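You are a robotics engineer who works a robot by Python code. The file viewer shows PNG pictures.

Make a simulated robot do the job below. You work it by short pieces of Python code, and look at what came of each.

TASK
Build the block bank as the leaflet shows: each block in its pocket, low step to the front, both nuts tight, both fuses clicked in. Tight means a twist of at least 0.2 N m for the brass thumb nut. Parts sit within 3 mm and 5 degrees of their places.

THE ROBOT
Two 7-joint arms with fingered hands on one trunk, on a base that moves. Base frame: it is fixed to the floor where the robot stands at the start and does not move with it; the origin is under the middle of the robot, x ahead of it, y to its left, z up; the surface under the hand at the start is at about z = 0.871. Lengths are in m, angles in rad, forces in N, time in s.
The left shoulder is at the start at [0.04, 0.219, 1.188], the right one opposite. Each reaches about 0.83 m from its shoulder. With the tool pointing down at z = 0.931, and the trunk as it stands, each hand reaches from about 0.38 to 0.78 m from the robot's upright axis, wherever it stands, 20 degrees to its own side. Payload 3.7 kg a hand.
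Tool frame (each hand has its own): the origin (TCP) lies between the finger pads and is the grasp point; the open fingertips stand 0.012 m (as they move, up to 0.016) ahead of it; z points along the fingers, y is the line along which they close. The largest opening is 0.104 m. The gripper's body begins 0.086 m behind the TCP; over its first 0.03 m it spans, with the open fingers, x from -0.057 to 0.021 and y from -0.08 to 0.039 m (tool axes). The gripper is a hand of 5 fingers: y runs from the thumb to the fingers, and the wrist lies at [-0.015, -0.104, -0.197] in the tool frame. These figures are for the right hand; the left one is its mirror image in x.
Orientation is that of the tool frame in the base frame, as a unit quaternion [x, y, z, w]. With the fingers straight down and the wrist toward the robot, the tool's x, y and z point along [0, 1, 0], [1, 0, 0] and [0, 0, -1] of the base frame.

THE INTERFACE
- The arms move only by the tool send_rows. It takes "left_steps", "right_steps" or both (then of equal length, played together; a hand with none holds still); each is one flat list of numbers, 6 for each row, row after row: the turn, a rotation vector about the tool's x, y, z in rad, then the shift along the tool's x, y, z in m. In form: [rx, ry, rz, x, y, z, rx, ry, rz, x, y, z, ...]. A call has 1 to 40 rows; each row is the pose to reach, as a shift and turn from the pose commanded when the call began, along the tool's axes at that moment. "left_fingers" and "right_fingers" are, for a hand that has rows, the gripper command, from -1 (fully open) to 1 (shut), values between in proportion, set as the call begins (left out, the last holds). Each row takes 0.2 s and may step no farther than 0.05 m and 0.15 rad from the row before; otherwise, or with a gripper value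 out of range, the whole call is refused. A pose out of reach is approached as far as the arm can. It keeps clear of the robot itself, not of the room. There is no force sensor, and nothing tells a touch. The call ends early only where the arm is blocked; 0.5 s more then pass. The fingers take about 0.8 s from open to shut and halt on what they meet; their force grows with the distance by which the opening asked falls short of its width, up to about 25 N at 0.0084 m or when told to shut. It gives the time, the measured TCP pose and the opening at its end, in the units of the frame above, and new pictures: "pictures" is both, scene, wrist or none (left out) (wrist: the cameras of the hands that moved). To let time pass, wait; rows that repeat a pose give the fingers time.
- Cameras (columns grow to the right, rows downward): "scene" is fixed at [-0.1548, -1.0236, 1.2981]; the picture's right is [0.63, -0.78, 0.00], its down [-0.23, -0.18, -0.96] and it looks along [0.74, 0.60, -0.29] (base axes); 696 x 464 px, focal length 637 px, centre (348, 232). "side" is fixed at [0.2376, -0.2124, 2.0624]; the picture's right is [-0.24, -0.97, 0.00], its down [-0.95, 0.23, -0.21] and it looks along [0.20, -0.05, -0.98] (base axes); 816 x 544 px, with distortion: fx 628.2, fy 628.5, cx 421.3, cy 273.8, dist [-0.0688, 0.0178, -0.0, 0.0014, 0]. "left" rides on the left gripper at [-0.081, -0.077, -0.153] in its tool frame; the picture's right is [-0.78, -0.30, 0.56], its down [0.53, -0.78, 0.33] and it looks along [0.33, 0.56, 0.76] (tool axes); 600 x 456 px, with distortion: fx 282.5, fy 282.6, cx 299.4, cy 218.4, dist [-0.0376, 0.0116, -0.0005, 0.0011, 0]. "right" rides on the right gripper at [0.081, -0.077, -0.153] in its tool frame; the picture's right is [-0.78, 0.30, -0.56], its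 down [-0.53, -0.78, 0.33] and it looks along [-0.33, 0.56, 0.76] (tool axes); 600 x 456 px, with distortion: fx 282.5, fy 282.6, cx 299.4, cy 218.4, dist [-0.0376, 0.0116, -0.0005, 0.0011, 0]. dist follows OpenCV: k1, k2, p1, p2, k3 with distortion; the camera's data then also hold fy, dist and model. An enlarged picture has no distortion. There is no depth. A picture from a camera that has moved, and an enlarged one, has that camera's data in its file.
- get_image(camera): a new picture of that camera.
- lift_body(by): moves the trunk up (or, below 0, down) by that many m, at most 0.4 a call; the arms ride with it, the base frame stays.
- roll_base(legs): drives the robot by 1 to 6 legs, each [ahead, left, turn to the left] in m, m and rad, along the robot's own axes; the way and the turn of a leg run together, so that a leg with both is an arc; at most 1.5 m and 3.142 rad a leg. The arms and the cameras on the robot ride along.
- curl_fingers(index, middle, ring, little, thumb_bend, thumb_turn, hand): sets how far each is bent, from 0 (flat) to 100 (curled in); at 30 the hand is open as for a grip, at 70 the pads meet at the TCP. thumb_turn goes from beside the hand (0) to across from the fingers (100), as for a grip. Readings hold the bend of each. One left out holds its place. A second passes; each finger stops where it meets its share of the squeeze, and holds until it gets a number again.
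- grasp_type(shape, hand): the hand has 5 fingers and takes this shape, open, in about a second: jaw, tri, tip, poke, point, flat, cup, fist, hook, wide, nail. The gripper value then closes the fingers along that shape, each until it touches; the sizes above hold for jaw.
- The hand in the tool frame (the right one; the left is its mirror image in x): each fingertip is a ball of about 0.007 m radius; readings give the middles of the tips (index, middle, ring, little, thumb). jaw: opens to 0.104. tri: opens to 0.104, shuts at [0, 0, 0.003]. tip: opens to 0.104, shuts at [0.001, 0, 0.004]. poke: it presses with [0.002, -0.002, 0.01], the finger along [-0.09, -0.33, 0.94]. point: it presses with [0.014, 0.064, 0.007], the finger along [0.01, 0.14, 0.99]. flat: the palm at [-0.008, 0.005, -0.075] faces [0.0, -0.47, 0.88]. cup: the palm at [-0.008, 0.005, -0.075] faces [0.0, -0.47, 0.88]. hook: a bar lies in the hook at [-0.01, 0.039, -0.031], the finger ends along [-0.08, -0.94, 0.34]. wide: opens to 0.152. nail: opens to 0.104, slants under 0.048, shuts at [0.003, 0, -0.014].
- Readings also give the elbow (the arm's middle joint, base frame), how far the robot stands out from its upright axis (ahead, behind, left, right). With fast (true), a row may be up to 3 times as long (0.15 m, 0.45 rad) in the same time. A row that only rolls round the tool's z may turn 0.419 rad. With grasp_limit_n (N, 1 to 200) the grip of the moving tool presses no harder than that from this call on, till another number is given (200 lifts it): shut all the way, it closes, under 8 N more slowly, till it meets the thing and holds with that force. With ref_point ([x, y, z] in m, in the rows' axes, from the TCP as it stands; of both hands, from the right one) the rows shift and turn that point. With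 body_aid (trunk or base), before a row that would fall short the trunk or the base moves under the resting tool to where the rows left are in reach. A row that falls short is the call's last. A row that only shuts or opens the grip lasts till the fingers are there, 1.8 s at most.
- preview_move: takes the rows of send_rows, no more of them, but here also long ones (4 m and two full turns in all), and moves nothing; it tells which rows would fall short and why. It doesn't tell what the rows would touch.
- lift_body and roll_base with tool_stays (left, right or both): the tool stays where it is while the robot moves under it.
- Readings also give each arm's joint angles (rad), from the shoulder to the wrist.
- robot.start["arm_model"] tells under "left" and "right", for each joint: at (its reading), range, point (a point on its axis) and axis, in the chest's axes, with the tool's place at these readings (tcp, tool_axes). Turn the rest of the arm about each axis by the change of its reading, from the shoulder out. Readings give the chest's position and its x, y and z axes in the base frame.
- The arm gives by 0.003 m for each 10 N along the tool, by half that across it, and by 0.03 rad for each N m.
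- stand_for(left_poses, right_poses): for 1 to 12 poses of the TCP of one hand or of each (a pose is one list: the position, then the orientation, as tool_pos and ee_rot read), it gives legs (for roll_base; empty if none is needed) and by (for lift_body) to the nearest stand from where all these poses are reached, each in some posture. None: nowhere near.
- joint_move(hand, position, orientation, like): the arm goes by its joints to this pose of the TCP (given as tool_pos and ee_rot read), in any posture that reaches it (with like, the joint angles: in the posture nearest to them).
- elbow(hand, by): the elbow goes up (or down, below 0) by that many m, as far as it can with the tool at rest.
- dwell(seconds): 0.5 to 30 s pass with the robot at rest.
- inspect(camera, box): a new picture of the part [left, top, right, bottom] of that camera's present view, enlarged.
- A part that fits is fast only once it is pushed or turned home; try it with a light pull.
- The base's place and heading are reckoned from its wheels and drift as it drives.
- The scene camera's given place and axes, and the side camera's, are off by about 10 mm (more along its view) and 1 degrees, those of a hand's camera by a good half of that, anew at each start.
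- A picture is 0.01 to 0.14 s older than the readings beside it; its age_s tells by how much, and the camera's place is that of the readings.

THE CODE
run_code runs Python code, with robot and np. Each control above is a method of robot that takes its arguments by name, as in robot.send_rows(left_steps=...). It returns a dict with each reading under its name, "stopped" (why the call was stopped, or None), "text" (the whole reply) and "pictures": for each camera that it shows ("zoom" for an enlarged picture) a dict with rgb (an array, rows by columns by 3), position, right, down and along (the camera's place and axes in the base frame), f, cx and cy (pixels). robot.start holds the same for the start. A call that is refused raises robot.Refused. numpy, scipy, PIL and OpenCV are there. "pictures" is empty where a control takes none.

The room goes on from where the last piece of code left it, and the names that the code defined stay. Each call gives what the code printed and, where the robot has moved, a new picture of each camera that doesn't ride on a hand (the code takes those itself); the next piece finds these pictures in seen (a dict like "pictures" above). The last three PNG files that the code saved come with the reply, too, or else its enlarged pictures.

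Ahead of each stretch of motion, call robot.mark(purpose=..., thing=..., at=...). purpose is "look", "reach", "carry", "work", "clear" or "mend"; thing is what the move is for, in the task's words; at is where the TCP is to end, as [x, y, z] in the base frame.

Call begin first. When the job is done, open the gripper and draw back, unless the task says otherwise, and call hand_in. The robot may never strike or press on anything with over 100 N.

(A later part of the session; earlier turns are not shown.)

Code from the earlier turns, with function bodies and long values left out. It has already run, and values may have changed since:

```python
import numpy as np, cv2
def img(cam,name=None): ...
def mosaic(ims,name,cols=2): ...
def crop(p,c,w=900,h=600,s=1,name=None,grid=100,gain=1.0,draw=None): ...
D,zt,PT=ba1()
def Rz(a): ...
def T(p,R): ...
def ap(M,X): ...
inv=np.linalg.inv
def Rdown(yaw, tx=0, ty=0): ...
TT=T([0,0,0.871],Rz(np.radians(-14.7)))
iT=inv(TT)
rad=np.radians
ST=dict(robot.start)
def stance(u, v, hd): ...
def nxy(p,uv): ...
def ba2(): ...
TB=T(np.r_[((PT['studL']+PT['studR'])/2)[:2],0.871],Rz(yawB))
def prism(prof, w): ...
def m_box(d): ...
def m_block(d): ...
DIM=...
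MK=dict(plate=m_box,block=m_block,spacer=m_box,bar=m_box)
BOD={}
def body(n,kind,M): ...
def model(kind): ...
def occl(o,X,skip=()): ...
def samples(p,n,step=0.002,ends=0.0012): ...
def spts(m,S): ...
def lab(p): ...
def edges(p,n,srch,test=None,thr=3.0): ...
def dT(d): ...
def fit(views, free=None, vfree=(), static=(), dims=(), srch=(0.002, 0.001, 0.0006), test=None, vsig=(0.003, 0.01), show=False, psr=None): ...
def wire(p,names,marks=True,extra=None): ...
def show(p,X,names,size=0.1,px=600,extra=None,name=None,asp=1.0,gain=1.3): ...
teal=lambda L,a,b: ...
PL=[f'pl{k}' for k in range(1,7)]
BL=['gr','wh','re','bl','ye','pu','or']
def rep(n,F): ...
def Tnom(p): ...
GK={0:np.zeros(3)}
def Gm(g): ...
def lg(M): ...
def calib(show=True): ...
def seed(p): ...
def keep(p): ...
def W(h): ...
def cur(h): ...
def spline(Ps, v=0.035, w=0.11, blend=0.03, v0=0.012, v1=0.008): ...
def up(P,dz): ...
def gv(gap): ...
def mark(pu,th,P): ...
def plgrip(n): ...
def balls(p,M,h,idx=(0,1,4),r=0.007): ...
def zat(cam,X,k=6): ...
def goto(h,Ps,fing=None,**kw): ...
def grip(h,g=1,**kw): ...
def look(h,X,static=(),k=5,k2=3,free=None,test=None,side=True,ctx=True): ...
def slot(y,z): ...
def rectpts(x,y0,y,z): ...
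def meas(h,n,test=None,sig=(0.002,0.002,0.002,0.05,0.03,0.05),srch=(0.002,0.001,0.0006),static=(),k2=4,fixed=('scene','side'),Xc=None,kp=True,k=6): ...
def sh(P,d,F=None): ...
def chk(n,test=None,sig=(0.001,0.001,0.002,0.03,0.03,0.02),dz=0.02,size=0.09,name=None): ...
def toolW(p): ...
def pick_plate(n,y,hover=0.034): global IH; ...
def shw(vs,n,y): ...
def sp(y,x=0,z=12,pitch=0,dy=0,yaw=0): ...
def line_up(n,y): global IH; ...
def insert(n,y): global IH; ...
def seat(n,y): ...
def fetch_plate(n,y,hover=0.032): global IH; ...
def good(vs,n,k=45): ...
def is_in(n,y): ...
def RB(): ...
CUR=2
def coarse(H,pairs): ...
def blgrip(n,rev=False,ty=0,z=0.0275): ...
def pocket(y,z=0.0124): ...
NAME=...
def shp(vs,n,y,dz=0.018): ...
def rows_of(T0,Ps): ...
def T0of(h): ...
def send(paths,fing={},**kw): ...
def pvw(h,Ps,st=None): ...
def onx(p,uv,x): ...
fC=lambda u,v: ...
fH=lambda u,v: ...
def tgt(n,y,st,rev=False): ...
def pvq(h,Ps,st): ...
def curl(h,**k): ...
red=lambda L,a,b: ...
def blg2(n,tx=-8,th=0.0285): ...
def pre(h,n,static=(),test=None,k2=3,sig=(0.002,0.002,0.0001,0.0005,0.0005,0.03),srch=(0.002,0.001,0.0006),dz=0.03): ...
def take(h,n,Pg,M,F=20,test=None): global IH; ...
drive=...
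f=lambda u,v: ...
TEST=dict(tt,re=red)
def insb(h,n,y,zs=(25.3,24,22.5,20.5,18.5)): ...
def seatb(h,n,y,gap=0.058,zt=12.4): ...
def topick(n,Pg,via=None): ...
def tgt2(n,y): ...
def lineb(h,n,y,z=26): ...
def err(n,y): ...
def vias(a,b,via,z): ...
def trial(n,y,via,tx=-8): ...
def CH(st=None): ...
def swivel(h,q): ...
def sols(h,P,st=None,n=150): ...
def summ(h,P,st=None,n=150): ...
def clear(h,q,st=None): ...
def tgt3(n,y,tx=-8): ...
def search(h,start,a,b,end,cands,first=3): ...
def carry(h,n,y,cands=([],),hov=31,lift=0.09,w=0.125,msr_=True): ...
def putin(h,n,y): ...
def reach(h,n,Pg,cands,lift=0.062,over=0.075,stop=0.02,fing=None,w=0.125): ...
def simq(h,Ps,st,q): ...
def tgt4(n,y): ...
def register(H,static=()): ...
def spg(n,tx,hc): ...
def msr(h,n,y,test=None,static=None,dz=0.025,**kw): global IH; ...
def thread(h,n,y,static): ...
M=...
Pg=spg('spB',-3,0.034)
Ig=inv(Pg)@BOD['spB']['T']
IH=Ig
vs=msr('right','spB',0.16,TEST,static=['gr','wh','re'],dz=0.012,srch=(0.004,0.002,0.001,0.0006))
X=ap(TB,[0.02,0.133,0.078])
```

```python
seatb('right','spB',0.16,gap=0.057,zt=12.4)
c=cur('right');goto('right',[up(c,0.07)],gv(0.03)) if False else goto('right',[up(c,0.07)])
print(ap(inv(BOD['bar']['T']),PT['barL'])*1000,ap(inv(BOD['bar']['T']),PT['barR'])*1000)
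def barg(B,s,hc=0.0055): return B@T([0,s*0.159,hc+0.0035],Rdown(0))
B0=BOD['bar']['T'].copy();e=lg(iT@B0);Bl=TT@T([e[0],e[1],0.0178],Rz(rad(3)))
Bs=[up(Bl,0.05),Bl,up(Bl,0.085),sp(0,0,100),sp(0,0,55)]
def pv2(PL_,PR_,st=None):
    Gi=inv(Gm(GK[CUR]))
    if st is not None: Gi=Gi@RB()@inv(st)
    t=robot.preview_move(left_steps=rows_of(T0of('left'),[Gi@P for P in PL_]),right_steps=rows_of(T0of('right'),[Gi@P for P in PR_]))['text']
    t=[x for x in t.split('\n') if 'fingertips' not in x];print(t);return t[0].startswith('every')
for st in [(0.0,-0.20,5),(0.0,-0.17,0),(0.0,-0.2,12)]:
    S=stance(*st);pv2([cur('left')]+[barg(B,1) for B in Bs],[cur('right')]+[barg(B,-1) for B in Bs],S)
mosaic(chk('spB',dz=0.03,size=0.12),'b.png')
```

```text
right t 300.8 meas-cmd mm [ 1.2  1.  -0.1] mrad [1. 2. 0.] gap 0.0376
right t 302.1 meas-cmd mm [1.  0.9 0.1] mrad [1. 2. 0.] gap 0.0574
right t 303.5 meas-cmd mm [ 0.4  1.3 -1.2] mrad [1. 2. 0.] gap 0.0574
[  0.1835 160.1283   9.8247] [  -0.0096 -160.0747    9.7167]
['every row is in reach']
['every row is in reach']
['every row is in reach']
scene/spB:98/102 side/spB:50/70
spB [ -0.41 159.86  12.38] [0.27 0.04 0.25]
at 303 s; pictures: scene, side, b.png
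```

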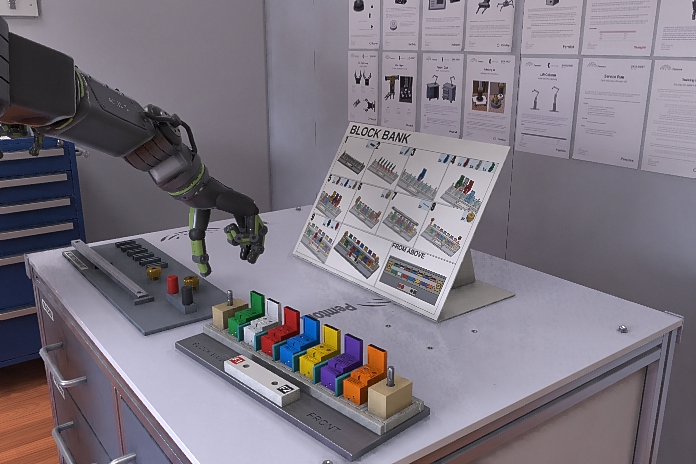

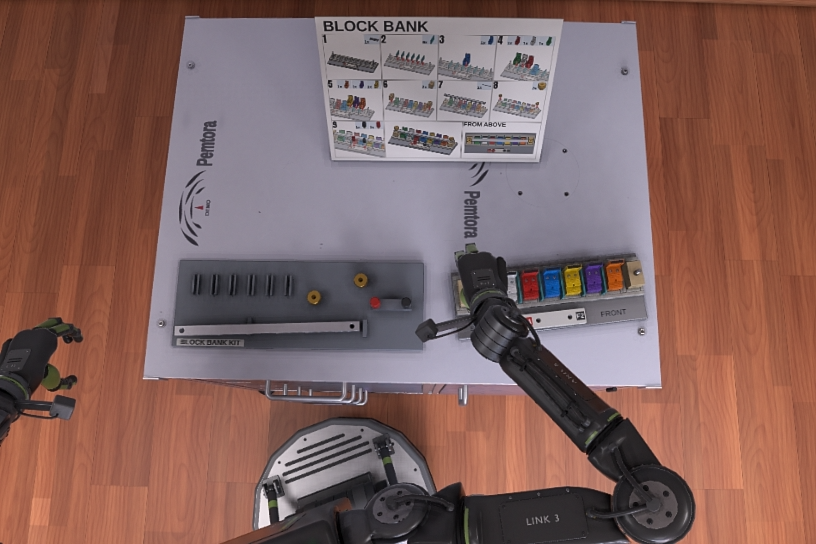

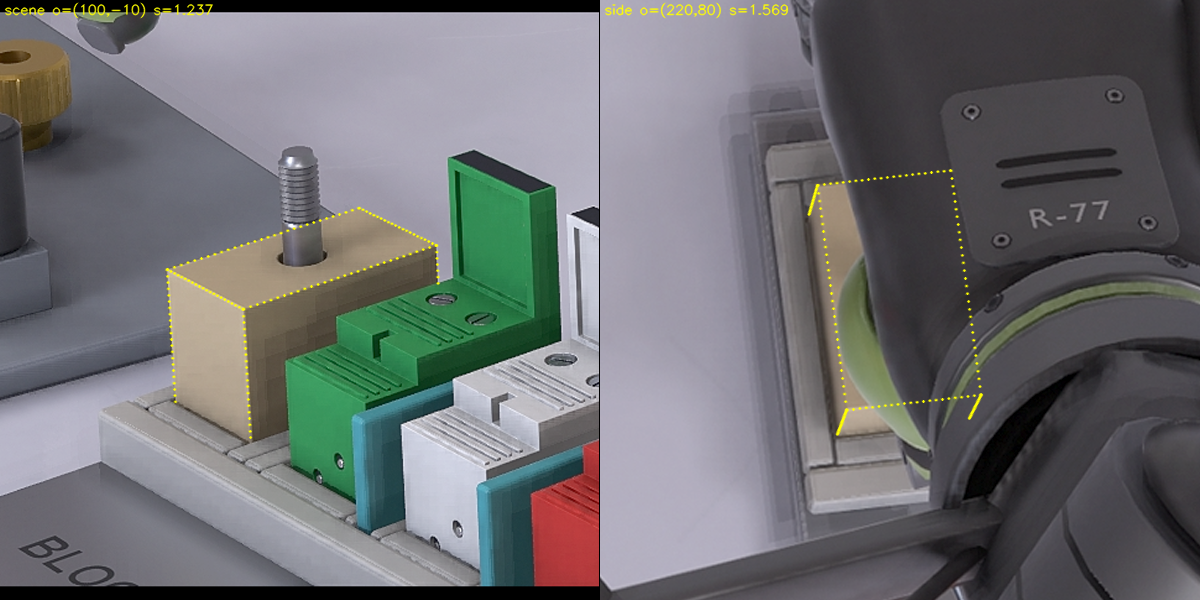

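```python
import dis
print({k:np.round(v,4) for k,v in PT.items()})
print(list(BOD.keys()))
print(TEST)
print(DIM['bar'] if 'bar' in DIM else DIM.keys())
print(NAME)
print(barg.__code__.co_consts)
for s in (1,-1):
    P=barg(BOD['bar'],s); Q=iT@P
    print(s,np.round(Q[:3,3]*1000,1),np.round(Q[:3,:3],2))
print(PL,BL)
a=img('scene','sc.png'); b=img('side','sd.png')
print(ST.keys())
```

```text
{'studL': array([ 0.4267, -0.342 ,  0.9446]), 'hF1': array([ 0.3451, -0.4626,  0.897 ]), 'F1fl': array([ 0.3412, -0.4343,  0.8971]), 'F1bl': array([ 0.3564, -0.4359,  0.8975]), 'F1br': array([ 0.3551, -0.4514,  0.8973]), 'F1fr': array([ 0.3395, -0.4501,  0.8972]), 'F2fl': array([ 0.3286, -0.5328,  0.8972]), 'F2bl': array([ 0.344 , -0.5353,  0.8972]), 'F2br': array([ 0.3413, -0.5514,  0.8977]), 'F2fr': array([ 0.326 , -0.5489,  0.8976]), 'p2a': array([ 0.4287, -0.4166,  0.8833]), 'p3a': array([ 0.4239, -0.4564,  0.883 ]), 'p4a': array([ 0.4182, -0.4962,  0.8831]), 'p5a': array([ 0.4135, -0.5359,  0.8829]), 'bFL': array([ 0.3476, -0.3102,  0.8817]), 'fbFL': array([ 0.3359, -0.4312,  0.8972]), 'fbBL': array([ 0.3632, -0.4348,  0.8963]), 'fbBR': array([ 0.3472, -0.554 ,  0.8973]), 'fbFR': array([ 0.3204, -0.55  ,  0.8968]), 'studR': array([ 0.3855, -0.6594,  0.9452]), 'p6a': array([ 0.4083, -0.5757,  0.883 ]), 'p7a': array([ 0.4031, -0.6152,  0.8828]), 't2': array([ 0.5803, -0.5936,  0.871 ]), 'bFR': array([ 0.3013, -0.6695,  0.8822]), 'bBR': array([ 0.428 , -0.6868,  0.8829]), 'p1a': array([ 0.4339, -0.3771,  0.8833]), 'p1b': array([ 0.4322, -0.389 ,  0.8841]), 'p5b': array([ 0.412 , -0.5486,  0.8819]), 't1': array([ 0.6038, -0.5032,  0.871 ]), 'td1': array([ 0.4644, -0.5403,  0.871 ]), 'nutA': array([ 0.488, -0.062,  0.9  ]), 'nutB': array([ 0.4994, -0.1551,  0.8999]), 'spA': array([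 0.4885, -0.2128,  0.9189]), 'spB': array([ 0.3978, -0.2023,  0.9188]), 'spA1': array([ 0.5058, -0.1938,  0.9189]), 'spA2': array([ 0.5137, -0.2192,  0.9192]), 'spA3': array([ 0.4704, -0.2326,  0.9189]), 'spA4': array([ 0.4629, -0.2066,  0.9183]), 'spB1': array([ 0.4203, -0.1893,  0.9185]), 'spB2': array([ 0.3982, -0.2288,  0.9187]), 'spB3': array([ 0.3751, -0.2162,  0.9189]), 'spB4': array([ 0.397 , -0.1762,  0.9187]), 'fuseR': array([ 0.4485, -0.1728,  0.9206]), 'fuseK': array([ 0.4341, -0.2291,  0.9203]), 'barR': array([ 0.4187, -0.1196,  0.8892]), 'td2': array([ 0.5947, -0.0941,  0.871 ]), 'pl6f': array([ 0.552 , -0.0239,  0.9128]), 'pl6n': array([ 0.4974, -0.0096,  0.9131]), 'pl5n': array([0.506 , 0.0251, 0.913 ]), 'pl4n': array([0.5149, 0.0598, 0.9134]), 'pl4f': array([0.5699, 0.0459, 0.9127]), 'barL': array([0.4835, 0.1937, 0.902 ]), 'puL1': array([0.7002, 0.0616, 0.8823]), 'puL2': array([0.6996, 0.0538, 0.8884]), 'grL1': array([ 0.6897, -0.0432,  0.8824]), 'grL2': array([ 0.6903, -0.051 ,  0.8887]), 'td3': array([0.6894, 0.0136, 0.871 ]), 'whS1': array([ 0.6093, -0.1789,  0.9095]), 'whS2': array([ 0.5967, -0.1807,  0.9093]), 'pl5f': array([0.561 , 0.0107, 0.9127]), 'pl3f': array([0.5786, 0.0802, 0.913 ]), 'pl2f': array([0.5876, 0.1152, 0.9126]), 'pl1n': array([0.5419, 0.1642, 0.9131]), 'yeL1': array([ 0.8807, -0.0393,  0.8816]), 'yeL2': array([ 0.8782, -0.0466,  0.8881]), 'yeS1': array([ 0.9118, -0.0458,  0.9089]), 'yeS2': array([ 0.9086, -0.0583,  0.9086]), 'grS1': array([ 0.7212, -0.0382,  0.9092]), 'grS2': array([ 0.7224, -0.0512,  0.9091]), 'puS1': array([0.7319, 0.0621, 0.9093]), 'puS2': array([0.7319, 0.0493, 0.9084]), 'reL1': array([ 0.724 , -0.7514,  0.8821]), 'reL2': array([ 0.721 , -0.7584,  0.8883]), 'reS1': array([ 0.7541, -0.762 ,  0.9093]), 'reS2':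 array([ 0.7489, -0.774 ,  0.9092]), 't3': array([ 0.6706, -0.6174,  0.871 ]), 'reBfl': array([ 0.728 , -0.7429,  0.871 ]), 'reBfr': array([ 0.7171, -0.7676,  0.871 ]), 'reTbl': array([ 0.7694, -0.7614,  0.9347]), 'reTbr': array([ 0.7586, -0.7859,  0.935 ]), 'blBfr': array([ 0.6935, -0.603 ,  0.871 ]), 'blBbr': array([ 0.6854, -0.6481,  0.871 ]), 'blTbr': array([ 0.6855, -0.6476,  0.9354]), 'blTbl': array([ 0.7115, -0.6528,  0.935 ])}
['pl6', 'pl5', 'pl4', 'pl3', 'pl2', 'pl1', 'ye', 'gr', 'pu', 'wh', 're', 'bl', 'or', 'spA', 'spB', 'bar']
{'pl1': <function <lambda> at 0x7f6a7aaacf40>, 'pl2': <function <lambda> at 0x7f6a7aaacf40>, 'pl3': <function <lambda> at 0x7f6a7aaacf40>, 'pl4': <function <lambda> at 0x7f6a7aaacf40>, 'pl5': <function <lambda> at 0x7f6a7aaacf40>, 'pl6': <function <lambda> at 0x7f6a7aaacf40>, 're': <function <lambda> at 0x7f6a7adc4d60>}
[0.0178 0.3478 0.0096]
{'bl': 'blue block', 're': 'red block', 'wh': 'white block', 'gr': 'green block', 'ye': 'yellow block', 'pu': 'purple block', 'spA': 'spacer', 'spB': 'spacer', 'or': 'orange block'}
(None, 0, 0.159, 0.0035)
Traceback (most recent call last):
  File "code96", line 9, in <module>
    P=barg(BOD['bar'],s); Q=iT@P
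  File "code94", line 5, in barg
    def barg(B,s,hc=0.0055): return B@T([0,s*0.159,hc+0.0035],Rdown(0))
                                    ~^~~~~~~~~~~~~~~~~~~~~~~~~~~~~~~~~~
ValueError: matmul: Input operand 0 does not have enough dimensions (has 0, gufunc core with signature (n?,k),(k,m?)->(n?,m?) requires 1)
at 303 s; pictures: none, as the robot has not moved
```

```python
print(type(BOD['bar']),BOD['bar'])
print(PL,BL)
a=img('scene','sc.png'); b=img('side','sd.png')
print(ST.keys())
for n in ['PB','PTb','sp','sh','up','gv','mark','grip','goto','send','drive','look','register','show','zat','pv2','Rdown','meas']:
    f=globals()[n]; print(n,f.__code__.co_filename,f.__code__.co_firstlineno)
import linecache
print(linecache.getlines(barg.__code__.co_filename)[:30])
```

```text
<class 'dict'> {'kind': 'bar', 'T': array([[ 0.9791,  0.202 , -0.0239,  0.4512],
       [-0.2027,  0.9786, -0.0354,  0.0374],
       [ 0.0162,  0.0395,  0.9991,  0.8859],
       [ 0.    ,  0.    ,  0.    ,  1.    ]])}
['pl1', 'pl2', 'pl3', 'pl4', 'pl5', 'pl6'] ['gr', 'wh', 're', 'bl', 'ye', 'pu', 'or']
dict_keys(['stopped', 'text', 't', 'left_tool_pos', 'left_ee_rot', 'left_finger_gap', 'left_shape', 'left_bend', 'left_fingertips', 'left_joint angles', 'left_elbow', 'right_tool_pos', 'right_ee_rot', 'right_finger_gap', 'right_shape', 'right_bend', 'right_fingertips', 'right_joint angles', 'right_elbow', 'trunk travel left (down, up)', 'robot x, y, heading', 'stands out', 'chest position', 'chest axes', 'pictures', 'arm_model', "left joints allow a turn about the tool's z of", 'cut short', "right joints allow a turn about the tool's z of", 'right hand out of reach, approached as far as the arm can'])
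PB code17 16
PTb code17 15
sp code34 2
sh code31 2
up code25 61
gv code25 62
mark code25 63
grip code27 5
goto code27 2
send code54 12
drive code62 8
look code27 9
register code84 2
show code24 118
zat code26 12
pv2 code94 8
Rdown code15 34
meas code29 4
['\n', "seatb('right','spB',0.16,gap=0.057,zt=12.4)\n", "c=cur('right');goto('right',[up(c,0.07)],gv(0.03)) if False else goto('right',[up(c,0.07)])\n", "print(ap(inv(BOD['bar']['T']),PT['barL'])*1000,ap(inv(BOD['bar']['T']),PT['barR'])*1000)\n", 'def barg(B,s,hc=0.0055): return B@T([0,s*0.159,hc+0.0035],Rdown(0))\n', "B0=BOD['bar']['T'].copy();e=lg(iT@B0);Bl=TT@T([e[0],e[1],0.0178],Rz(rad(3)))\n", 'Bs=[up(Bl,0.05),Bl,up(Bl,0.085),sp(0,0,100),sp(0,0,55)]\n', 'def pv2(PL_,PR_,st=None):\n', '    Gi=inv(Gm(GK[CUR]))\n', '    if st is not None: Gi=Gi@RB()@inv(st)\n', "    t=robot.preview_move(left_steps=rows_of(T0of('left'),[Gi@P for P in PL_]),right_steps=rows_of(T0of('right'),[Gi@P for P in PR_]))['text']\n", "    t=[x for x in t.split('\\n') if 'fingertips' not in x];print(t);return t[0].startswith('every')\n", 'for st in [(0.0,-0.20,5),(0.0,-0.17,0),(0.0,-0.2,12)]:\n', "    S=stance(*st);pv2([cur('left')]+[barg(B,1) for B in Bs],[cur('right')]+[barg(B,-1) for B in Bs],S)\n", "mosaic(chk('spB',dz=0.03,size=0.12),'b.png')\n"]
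at 303 s; pictures: sc.png, sd.png
```

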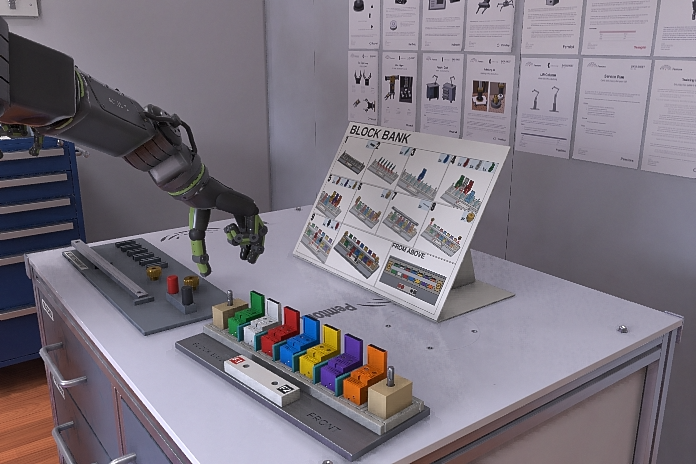

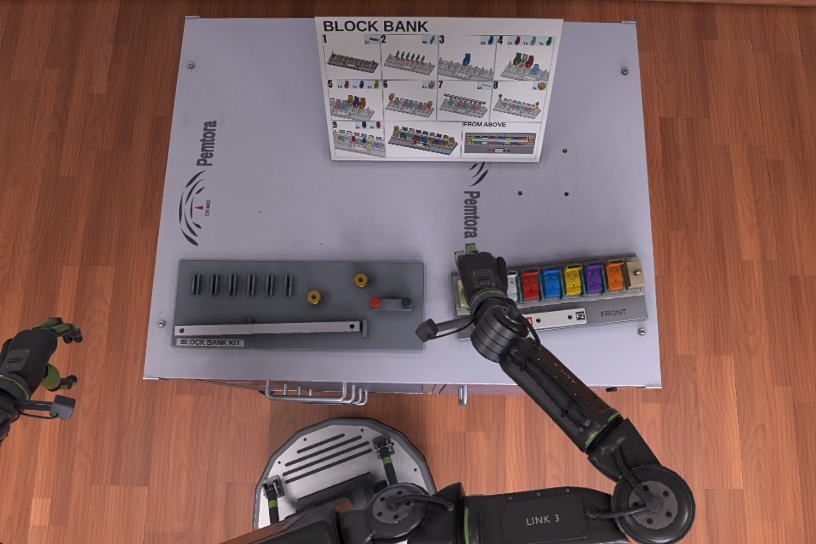

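```python
def src(n):
    f=globals()[n]; L=linecache.getlines(f.__code__.co_filename); i=f.__code__.co_firstlineno-1
    out=[L[i]]; i+=1
    while i<len(L) and (L[i].startswith(' ') or L[i].strip()==''): out.append(L[i]); i+=1
    print(''.join(out).rstrip())
for n in ['PB','PTb','sp','sh','up','gv','mark','grip','goto','send','drive','leg','look','seed','register','show','zat','Rdown','meas','msr','err','cur','W','RB','spline','fit','pre','take','seatb','wire','balls','toolW','rep','chk','pvw','rows_of','T0of']:
    try: src(n)
    except Exception as e: print(n,'ERR',e)
```

```text
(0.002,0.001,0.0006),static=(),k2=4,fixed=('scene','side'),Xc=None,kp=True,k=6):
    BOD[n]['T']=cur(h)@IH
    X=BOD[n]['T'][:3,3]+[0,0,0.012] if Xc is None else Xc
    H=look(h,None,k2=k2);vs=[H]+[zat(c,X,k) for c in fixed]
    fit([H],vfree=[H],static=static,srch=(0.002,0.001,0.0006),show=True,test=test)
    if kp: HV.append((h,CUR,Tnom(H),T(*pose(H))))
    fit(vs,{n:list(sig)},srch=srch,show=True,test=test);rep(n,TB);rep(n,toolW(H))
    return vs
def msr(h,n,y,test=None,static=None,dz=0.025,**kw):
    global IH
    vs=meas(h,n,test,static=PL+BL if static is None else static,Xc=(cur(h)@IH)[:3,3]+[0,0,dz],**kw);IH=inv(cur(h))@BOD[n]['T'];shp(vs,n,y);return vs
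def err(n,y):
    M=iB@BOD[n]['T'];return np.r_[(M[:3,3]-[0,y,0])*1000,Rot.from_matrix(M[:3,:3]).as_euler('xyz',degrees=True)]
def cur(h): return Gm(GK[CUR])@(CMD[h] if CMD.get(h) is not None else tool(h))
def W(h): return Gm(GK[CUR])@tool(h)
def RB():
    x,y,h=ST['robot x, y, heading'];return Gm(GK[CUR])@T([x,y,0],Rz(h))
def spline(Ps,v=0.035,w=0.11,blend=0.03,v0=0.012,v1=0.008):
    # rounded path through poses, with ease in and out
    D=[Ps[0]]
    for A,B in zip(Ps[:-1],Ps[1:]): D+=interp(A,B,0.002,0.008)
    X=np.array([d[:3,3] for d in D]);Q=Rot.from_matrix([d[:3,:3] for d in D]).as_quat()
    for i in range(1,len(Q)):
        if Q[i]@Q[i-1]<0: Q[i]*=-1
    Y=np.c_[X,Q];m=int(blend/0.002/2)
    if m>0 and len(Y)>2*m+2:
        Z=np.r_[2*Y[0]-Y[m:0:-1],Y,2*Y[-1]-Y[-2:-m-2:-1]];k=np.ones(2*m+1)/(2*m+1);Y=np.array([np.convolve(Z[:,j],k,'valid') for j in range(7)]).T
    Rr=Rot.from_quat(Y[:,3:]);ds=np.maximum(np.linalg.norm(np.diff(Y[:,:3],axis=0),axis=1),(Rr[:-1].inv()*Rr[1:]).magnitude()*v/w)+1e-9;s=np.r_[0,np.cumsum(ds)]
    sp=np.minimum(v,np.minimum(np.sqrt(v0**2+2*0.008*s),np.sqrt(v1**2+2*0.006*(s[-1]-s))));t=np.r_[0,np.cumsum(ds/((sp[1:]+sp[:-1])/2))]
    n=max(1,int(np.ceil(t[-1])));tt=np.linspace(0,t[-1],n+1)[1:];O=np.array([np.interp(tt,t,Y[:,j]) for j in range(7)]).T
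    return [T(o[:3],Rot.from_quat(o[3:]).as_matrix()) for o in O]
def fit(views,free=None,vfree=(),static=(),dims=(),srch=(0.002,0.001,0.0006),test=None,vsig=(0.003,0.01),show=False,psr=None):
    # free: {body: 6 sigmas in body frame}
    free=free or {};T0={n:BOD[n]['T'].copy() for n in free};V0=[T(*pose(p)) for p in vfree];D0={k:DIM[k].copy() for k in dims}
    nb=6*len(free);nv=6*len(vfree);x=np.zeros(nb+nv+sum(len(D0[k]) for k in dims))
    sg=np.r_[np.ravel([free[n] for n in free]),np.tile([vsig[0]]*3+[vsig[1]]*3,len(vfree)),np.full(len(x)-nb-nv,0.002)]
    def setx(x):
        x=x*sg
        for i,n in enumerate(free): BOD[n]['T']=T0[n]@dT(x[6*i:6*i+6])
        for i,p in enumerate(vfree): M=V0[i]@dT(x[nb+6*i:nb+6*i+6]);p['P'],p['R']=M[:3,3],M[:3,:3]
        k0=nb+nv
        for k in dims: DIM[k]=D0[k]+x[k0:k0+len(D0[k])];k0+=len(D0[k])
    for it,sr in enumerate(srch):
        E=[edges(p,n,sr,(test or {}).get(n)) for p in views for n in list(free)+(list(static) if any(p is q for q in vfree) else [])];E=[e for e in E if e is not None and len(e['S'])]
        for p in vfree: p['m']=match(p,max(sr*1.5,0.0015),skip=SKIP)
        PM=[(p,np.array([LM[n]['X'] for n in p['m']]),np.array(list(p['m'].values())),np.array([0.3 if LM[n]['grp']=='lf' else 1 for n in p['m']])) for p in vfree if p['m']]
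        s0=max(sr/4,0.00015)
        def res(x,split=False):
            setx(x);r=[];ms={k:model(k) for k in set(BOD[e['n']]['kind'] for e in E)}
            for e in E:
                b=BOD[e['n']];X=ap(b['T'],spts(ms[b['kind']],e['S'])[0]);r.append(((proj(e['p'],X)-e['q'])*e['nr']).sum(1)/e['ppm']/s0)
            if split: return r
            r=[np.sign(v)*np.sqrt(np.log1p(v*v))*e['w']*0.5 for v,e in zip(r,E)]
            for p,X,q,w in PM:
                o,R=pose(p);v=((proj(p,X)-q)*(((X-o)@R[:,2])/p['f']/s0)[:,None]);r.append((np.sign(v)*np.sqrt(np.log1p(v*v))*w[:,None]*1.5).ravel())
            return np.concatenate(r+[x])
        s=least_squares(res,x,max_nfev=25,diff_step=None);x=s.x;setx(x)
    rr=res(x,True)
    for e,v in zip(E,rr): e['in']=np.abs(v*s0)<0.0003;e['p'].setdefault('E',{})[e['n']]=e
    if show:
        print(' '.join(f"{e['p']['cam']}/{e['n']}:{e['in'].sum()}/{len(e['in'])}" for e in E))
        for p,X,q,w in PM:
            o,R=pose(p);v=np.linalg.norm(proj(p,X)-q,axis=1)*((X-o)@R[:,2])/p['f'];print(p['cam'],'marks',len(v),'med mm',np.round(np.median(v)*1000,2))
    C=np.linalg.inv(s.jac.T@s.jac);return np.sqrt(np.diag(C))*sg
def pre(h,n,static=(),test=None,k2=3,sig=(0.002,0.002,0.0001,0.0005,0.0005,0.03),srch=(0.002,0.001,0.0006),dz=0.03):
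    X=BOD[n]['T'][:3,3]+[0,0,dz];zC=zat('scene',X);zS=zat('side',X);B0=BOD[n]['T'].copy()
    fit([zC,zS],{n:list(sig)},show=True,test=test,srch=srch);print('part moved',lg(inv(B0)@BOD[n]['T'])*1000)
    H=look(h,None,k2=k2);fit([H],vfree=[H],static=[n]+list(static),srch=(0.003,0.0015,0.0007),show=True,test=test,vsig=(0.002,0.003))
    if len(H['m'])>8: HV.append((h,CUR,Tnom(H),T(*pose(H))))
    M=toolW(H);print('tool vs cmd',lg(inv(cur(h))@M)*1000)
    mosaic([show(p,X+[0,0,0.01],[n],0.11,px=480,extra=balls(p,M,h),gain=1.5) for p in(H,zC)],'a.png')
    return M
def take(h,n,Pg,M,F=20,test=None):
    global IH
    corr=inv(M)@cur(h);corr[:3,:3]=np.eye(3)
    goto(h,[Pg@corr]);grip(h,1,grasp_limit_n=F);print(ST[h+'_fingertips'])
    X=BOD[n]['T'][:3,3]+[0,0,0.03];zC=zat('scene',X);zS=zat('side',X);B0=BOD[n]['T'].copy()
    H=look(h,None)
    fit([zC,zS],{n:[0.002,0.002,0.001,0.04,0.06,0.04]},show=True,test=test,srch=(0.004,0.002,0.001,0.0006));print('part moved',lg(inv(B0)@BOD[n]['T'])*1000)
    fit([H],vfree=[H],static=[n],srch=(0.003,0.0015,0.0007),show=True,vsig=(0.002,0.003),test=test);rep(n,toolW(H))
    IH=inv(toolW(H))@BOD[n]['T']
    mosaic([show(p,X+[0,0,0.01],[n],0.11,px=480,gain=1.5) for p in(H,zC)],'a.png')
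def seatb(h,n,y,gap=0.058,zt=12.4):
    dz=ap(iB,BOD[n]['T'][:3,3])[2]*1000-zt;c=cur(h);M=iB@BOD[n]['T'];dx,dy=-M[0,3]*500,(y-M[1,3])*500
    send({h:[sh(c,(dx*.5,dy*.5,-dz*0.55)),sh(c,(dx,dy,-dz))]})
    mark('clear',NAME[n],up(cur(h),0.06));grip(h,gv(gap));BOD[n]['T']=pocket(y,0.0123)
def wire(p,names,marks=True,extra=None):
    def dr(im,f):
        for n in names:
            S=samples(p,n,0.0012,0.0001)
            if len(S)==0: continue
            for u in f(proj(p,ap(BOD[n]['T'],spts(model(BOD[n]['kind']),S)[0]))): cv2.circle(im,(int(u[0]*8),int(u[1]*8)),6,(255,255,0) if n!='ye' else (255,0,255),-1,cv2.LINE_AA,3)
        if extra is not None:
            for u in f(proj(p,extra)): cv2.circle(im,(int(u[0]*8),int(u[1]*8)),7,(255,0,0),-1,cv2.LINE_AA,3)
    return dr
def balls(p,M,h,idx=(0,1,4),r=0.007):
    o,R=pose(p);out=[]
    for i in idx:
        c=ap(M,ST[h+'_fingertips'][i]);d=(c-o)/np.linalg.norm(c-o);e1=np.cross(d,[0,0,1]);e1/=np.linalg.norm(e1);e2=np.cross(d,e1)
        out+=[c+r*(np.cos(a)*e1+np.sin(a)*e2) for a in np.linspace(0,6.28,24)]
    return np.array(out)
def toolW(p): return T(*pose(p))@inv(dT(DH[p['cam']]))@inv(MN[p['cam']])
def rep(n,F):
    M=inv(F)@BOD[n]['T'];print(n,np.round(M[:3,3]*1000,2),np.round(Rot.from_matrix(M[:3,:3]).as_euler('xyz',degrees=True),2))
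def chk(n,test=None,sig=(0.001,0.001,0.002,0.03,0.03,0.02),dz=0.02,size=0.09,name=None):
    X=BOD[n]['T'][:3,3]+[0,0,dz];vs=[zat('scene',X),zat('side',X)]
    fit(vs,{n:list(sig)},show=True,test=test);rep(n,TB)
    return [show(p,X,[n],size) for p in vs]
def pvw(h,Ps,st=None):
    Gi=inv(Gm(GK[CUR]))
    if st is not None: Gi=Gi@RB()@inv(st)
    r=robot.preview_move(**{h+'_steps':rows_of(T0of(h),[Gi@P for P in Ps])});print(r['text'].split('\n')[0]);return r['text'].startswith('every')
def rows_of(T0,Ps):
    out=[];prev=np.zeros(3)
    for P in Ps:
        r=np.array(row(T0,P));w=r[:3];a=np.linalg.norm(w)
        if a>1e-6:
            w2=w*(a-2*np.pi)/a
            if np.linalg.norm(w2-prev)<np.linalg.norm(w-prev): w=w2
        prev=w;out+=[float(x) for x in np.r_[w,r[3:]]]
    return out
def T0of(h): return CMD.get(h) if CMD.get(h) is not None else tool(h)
at 303 s; pictures: none, as the robot has not moved
```

```python
for n in ['PB','PTb','sp','sh','up','gv','mark','grip','goto','send','drive','leg','look','seed','register','show','zat','Rdown','model','edges','samples','spts']:
    try: src(n)
    except Exception as e: print(n,'ERR',e)
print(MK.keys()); 
```

```text
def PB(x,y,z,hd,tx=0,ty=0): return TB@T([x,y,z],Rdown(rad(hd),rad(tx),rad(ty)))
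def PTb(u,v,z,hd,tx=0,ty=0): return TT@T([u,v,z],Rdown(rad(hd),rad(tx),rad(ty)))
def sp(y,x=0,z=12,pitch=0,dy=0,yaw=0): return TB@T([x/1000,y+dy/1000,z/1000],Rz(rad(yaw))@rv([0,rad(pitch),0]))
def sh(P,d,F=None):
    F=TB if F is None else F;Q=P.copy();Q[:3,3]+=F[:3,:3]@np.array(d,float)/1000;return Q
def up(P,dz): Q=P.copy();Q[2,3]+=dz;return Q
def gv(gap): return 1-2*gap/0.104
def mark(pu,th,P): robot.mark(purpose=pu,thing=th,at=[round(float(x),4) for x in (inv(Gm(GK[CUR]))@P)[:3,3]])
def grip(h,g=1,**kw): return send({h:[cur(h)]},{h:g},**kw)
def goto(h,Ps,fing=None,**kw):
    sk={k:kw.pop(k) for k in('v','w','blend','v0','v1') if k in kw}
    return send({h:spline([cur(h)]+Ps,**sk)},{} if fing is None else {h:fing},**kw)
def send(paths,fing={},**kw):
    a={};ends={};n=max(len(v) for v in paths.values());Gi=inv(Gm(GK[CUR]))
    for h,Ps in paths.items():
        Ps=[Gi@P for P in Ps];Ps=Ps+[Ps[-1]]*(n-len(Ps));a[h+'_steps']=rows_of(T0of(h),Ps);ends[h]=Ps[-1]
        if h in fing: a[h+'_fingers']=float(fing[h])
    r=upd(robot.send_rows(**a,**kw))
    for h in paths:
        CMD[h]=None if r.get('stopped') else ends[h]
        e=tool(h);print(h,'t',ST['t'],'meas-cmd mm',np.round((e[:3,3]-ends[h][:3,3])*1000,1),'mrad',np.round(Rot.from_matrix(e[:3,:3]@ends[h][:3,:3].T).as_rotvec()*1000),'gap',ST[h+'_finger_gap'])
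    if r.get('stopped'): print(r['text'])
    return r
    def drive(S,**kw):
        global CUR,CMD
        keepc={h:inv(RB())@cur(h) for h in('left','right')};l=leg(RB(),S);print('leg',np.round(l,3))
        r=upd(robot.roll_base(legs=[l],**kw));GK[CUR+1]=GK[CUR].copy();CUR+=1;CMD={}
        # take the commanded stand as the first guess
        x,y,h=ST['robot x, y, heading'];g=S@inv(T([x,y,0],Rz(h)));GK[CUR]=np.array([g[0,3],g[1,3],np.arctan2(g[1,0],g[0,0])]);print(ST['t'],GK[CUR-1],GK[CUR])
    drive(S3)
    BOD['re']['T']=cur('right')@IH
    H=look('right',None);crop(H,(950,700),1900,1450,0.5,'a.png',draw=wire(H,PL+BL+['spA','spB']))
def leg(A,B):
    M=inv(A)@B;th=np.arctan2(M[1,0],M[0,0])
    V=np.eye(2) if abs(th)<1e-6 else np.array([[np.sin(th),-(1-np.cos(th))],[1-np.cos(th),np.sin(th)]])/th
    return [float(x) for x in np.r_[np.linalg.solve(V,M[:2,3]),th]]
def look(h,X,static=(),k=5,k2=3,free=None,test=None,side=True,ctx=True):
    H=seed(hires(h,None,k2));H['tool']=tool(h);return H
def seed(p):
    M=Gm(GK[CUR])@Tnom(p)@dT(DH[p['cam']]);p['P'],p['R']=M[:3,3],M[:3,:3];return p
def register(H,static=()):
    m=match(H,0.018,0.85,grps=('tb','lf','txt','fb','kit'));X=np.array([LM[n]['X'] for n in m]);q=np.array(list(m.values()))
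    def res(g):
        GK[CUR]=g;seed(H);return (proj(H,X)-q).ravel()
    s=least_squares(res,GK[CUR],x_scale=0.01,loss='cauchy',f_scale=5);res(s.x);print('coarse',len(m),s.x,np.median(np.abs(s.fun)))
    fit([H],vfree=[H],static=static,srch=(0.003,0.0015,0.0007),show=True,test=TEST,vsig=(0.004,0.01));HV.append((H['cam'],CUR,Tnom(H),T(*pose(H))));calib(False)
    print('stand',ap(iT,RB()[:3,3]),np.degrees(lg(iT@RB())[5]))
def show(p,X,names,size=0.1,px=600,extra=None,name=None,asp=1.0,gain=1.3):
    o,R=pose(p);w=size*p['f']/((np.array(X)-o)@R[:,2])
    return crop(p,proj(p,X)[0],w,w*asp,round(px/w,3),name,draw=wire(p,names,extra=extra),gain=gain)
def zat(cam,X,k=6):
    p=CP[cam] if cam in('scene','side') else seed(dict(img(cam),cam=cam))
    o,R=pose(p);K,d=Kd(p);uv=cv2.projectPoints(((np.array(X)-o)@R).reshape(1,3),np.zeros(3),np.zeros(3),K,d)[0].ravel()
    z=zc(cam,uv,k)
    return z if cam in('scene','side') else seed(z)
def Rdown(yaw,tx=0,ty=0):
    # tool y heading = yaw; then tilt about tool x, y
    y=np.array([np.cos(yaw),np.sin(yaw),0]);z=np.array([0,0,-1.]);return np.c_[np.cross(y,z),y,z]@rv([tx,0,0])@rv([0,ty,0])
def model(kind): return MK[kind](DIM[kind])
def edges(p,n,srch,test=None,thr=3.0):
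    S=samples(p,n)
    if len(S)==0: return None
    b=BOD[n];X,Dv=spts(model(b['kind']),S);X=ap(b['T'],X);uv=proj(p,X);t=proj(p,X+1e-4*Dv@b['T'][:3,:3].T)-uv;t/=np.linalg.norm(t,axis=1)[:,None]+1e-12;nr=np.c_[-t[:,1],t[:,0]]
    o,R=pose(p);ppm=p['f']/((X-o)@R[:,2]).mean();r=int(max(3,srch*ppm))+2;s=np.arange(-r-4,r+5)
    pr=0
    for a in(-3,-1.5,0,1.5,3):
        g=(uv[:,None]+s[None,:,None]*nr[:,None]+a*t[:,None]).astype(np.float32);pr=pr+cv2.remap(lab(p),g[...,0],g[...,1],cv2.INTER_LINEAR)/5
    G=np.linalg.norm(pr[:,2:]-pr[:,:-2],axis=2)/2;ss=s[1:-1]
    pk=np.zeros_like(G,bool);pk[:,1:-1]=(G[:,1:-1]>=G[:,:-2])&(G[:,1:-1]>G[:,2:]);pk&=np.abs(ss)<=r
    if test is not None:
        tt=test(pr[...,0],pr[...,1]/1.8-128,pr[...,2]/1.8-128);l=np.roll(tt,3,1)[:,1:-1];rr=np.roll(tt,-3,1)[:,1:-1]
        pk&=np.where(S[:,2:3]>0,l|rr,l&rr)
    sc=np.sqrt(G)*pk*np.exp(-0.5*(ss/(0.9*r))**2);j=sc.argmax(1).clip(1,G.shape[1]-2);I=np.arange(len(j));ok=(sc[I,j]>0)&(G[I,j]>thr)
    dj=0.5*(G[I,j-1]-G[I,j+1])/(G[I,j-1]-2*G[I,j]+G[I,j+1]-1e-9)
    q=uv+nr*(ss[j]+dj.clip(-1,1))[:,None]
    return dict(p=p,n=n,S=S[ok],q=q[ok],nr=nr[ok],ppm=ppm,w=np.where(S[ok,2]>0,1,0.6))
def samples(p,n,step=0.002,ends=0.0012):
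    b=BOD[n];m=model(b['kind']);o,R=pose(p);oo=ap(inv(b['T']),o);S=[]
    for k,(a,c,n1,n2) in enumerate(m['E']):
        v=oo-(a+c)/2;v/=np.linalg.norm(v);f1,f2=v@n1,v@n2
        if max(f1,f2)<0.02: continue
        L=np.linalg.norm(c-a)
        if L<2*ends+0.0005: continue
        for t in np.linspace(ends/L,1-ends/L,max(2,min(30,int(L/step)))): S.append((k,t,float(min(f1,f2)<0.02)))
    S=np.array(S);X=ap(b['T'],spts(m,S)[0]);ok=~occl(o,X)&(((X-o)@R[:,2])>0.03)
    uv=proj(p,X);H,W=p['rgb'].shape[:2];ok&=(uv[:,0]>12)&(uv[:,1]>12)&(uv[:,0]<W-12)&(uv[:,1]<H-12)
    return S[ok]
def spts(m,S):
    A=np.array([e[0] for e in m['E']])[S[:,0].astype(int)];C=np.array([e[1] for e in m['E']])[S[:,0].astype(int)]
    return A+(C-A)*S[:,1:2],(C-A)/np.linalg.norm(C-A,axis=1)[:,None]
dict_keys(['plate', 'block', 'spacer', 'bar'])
at 303 s; pictures: none, as the robot has not moved
```

```python
print(ST['right_fingertips'],ST['right_bend'],ST['right_finger_gap'])
print(ST['left_fingertips'],ST['left_bend'],ST['left_finger_gap'])
M=cur('right')
def gridpts(M,x,ys,zs): return np.array([ap(M,[x,y,z]) for y in ys for z in zs])
zC=zat('scene',ap(M,[-0.01,0.01,-0.04]),5)
H=look('right',None)
ex=np.r_[balls(zC,M,'right',idx=(0,1,2,3,4))]
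a=show(zC,ap(M,[-0.01,0.01,-0.04]),[],0.14,px=700,extra=ex,gain=1.8)
b=show(H,ap(M,[-0.01,0.01,-0.02]),[],0.2,px=700,extra=balls(H,M,'right',idx=(0,1,2,3,4)),gain=1.8)
mosaic([a,b],'a.png')
X=ap(TT,[0.45,-0.02,0.02])
mosaic([show(zat('scene',X,5),X,['bar'],0.2,px=700),show(zat('side',X,5),X,['bar'],0.22,px=700)],'b.png')
for k in ['fuseR','fuseK','nutA','nutB']: print(k,np.round(ap(iT,PT[k])*1000,1))
for s in (1,-1): print(np.round(lg(iT@barg(BOD['bar']['T'],s))[:3]*1000,1))
```

```text
[[0.0088, 0.0357, 0.0035], [-0.009, 0.0355, 0.0041], [-0.0255, -0.0067, -0.0558], [-0.0353, -0.0087, -0.0607], [-0.0004, -0.0365, 0.0038]] [48.0, 48.0, 95.0, 96.0, 48.0, 100.0] 0.0574
[[-0.0089, 0.0318, 0.0037], [0.0093, 0.0321, 0.0041], [0.0255, -0.0072, -0.0552], [0.0364, -0.0086, -0.0604], [-0.0003, -0.0328, 0.0027]] [51.0, 51.0, 95.0, 96.0, 50.0, 100.0] 0.0496
fuseR [477.6 -53.3  49.6]
fuseK [ 478.  -111.5   49.3]
nutA [487.7  63.9  29. ]
nutB [522.4 -23.3  28.9]
[418.4 309.   30.1]
[435.3  -8.3  17.6]
at 303 s; pictures: a.png, b.png
```

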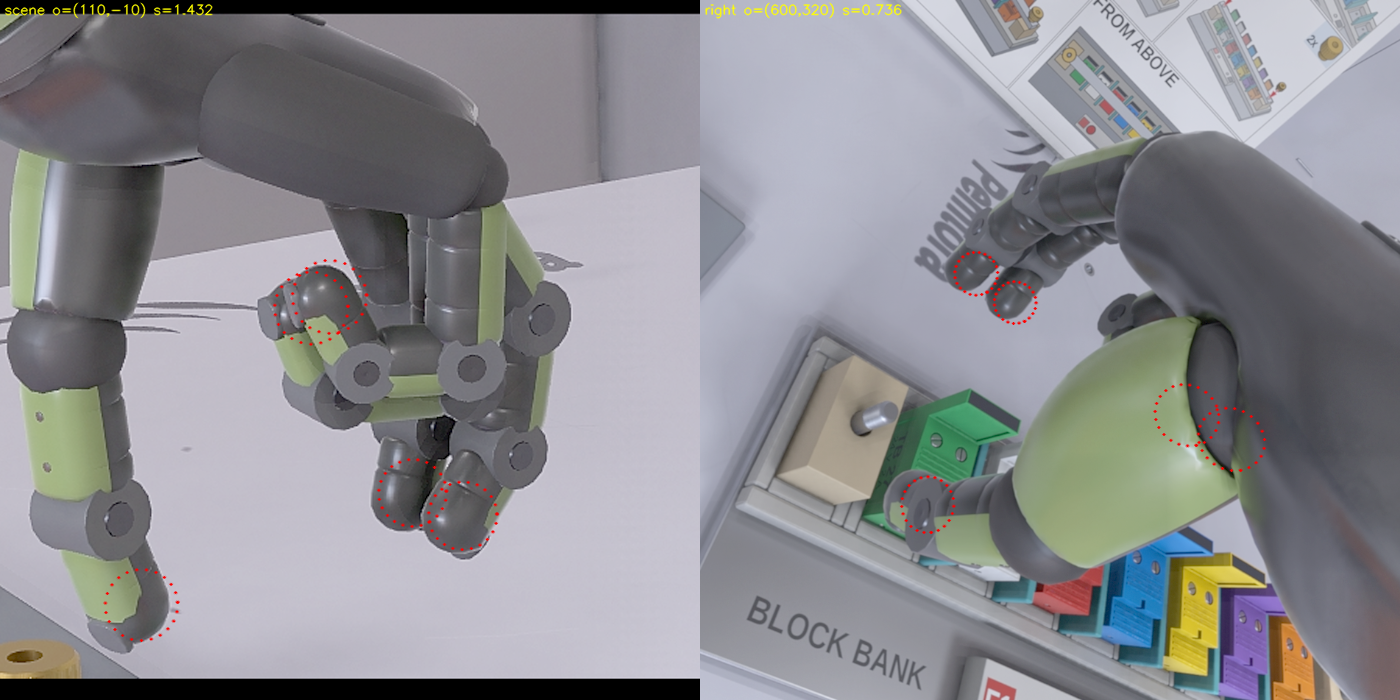

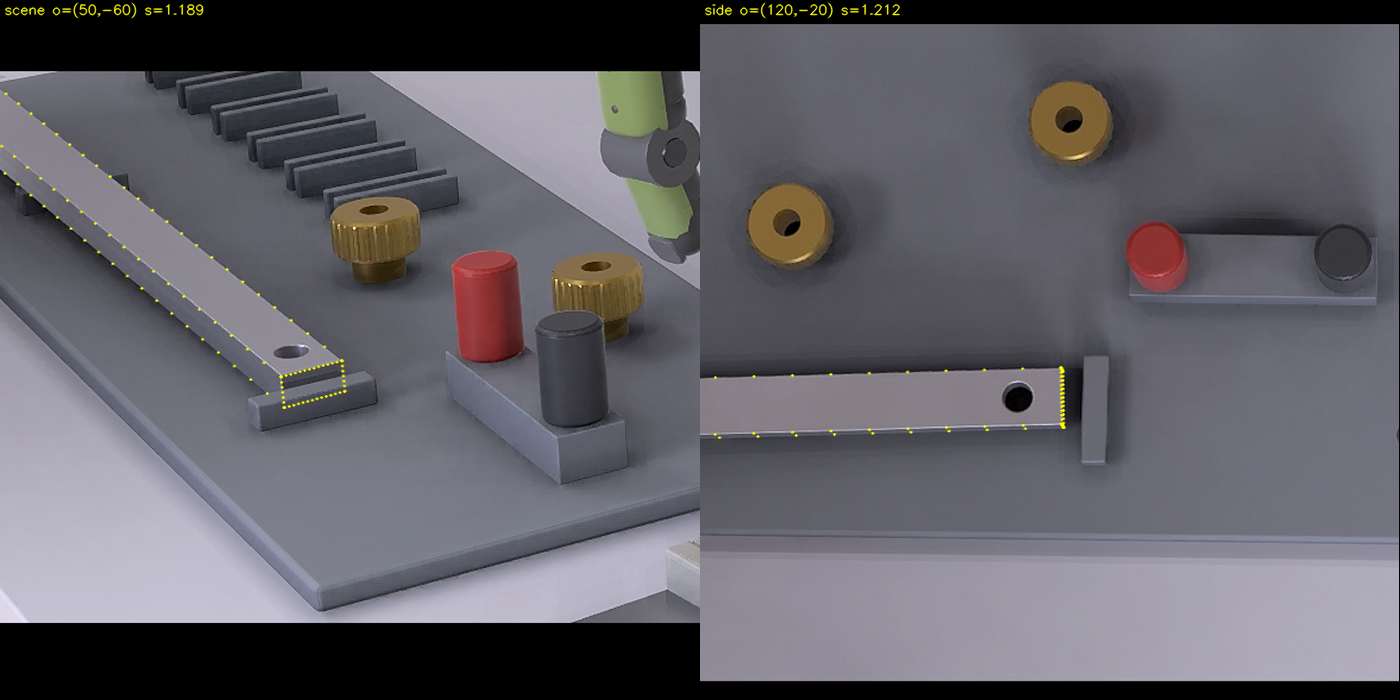

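```python
print(ST['stands out'],ST['trunk travel left (down, up)'])
S5=stance(0.0,-0.20,5)
mark('reach','bar',cur('right'))
drive(S5,tool_stays='both');print(ST['text'][:600])
H=look('right',None);register(H,PL+BL+['spA','spB'])
print(np.round(ST['right_joint angles'],2),np.round(ST['left_joint angles'],2))
print(np.round(lg(iT@cur('right')),3),np.round(lg(iT@cur('left')),3))
crop(H,(950,700),1900,1450,0.5,'a.png',draw=wire(H,PL+BL+['spA','spB']))
```

```text
[0.517, 0.329, 0.523, 0.585] [-0.423, 0.049]
leg [-0.068 -0.255 -0.294]
309.2 [ 0.0149 -0.0066 -0.0032] [ 0.0116 -0.0045  0.0057]
t: 0.0
left_tool_pos: [0.5753, 0.055, 0.9807]
left_ee_rot: [0.707, 0.707, -0.001, -0.001]
left_finger_gap: 0.1036
left_shape: jaw
left_bend: [30.0, 30.0, 30.0, 30.0, 30.0, 97.0]
left_fingertips: [[-0.0053, 0.0579, 0.0026], [0.011, 0.0584, 0.0038], [0.0279, 0.0613, 0.0002], [0.043, 0.0564, -0.0183], [0.0001, -0.0588, 0.0013]]
left_joint angles: [1.002, 0.213, -0.78, 1.606, 0.4, -1.71, 0.778]
left_elbow: [0.3123, 0.2702, 1.0315]
right_tool_pos: [0.3355, -0.3684, 1.1822]
right_ee_rot: [0.707, 0.708, 0.0, -0.002]
right_finger_gap: 0.1035
right_shape: jaw
right_bend: [30.0, 30.0, 30.0, 30.0, 30.0, 
coarse 60 [ 0.015  -0.0026  0.0046] 0.23687748543466114
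right/pl1:17/32 right/pl2:26/42 right/pl3:35/45 right/pl4:28/37 right/pl5:17/29 right/pl6:26/31 right/gr:96/129 right/wh:32/55 right/re:38/41 right/bl:74/136 right/ye:88/165 right/pu:79/125 right/or:57/101 right/spA:37/68 right/spB:68/94
right marks 60 med mm 0.1
stand [ 0.0029 -0.1973 -0.871 ] 4.939445598081353
[ 1.09  0.45 -1.02  1.98  0.59 -1.74  1.07] [ 0.64  1.83 -0.59  1.56  1.88 -1.   -0.16]
[ 0.501 -0.222  0.119  2.048  2.335  0.07 ] [ 0.349  0.413  0.21  -2.1   -2.334  0.007]
at 309 s; pictures: scene, side, a.png
```

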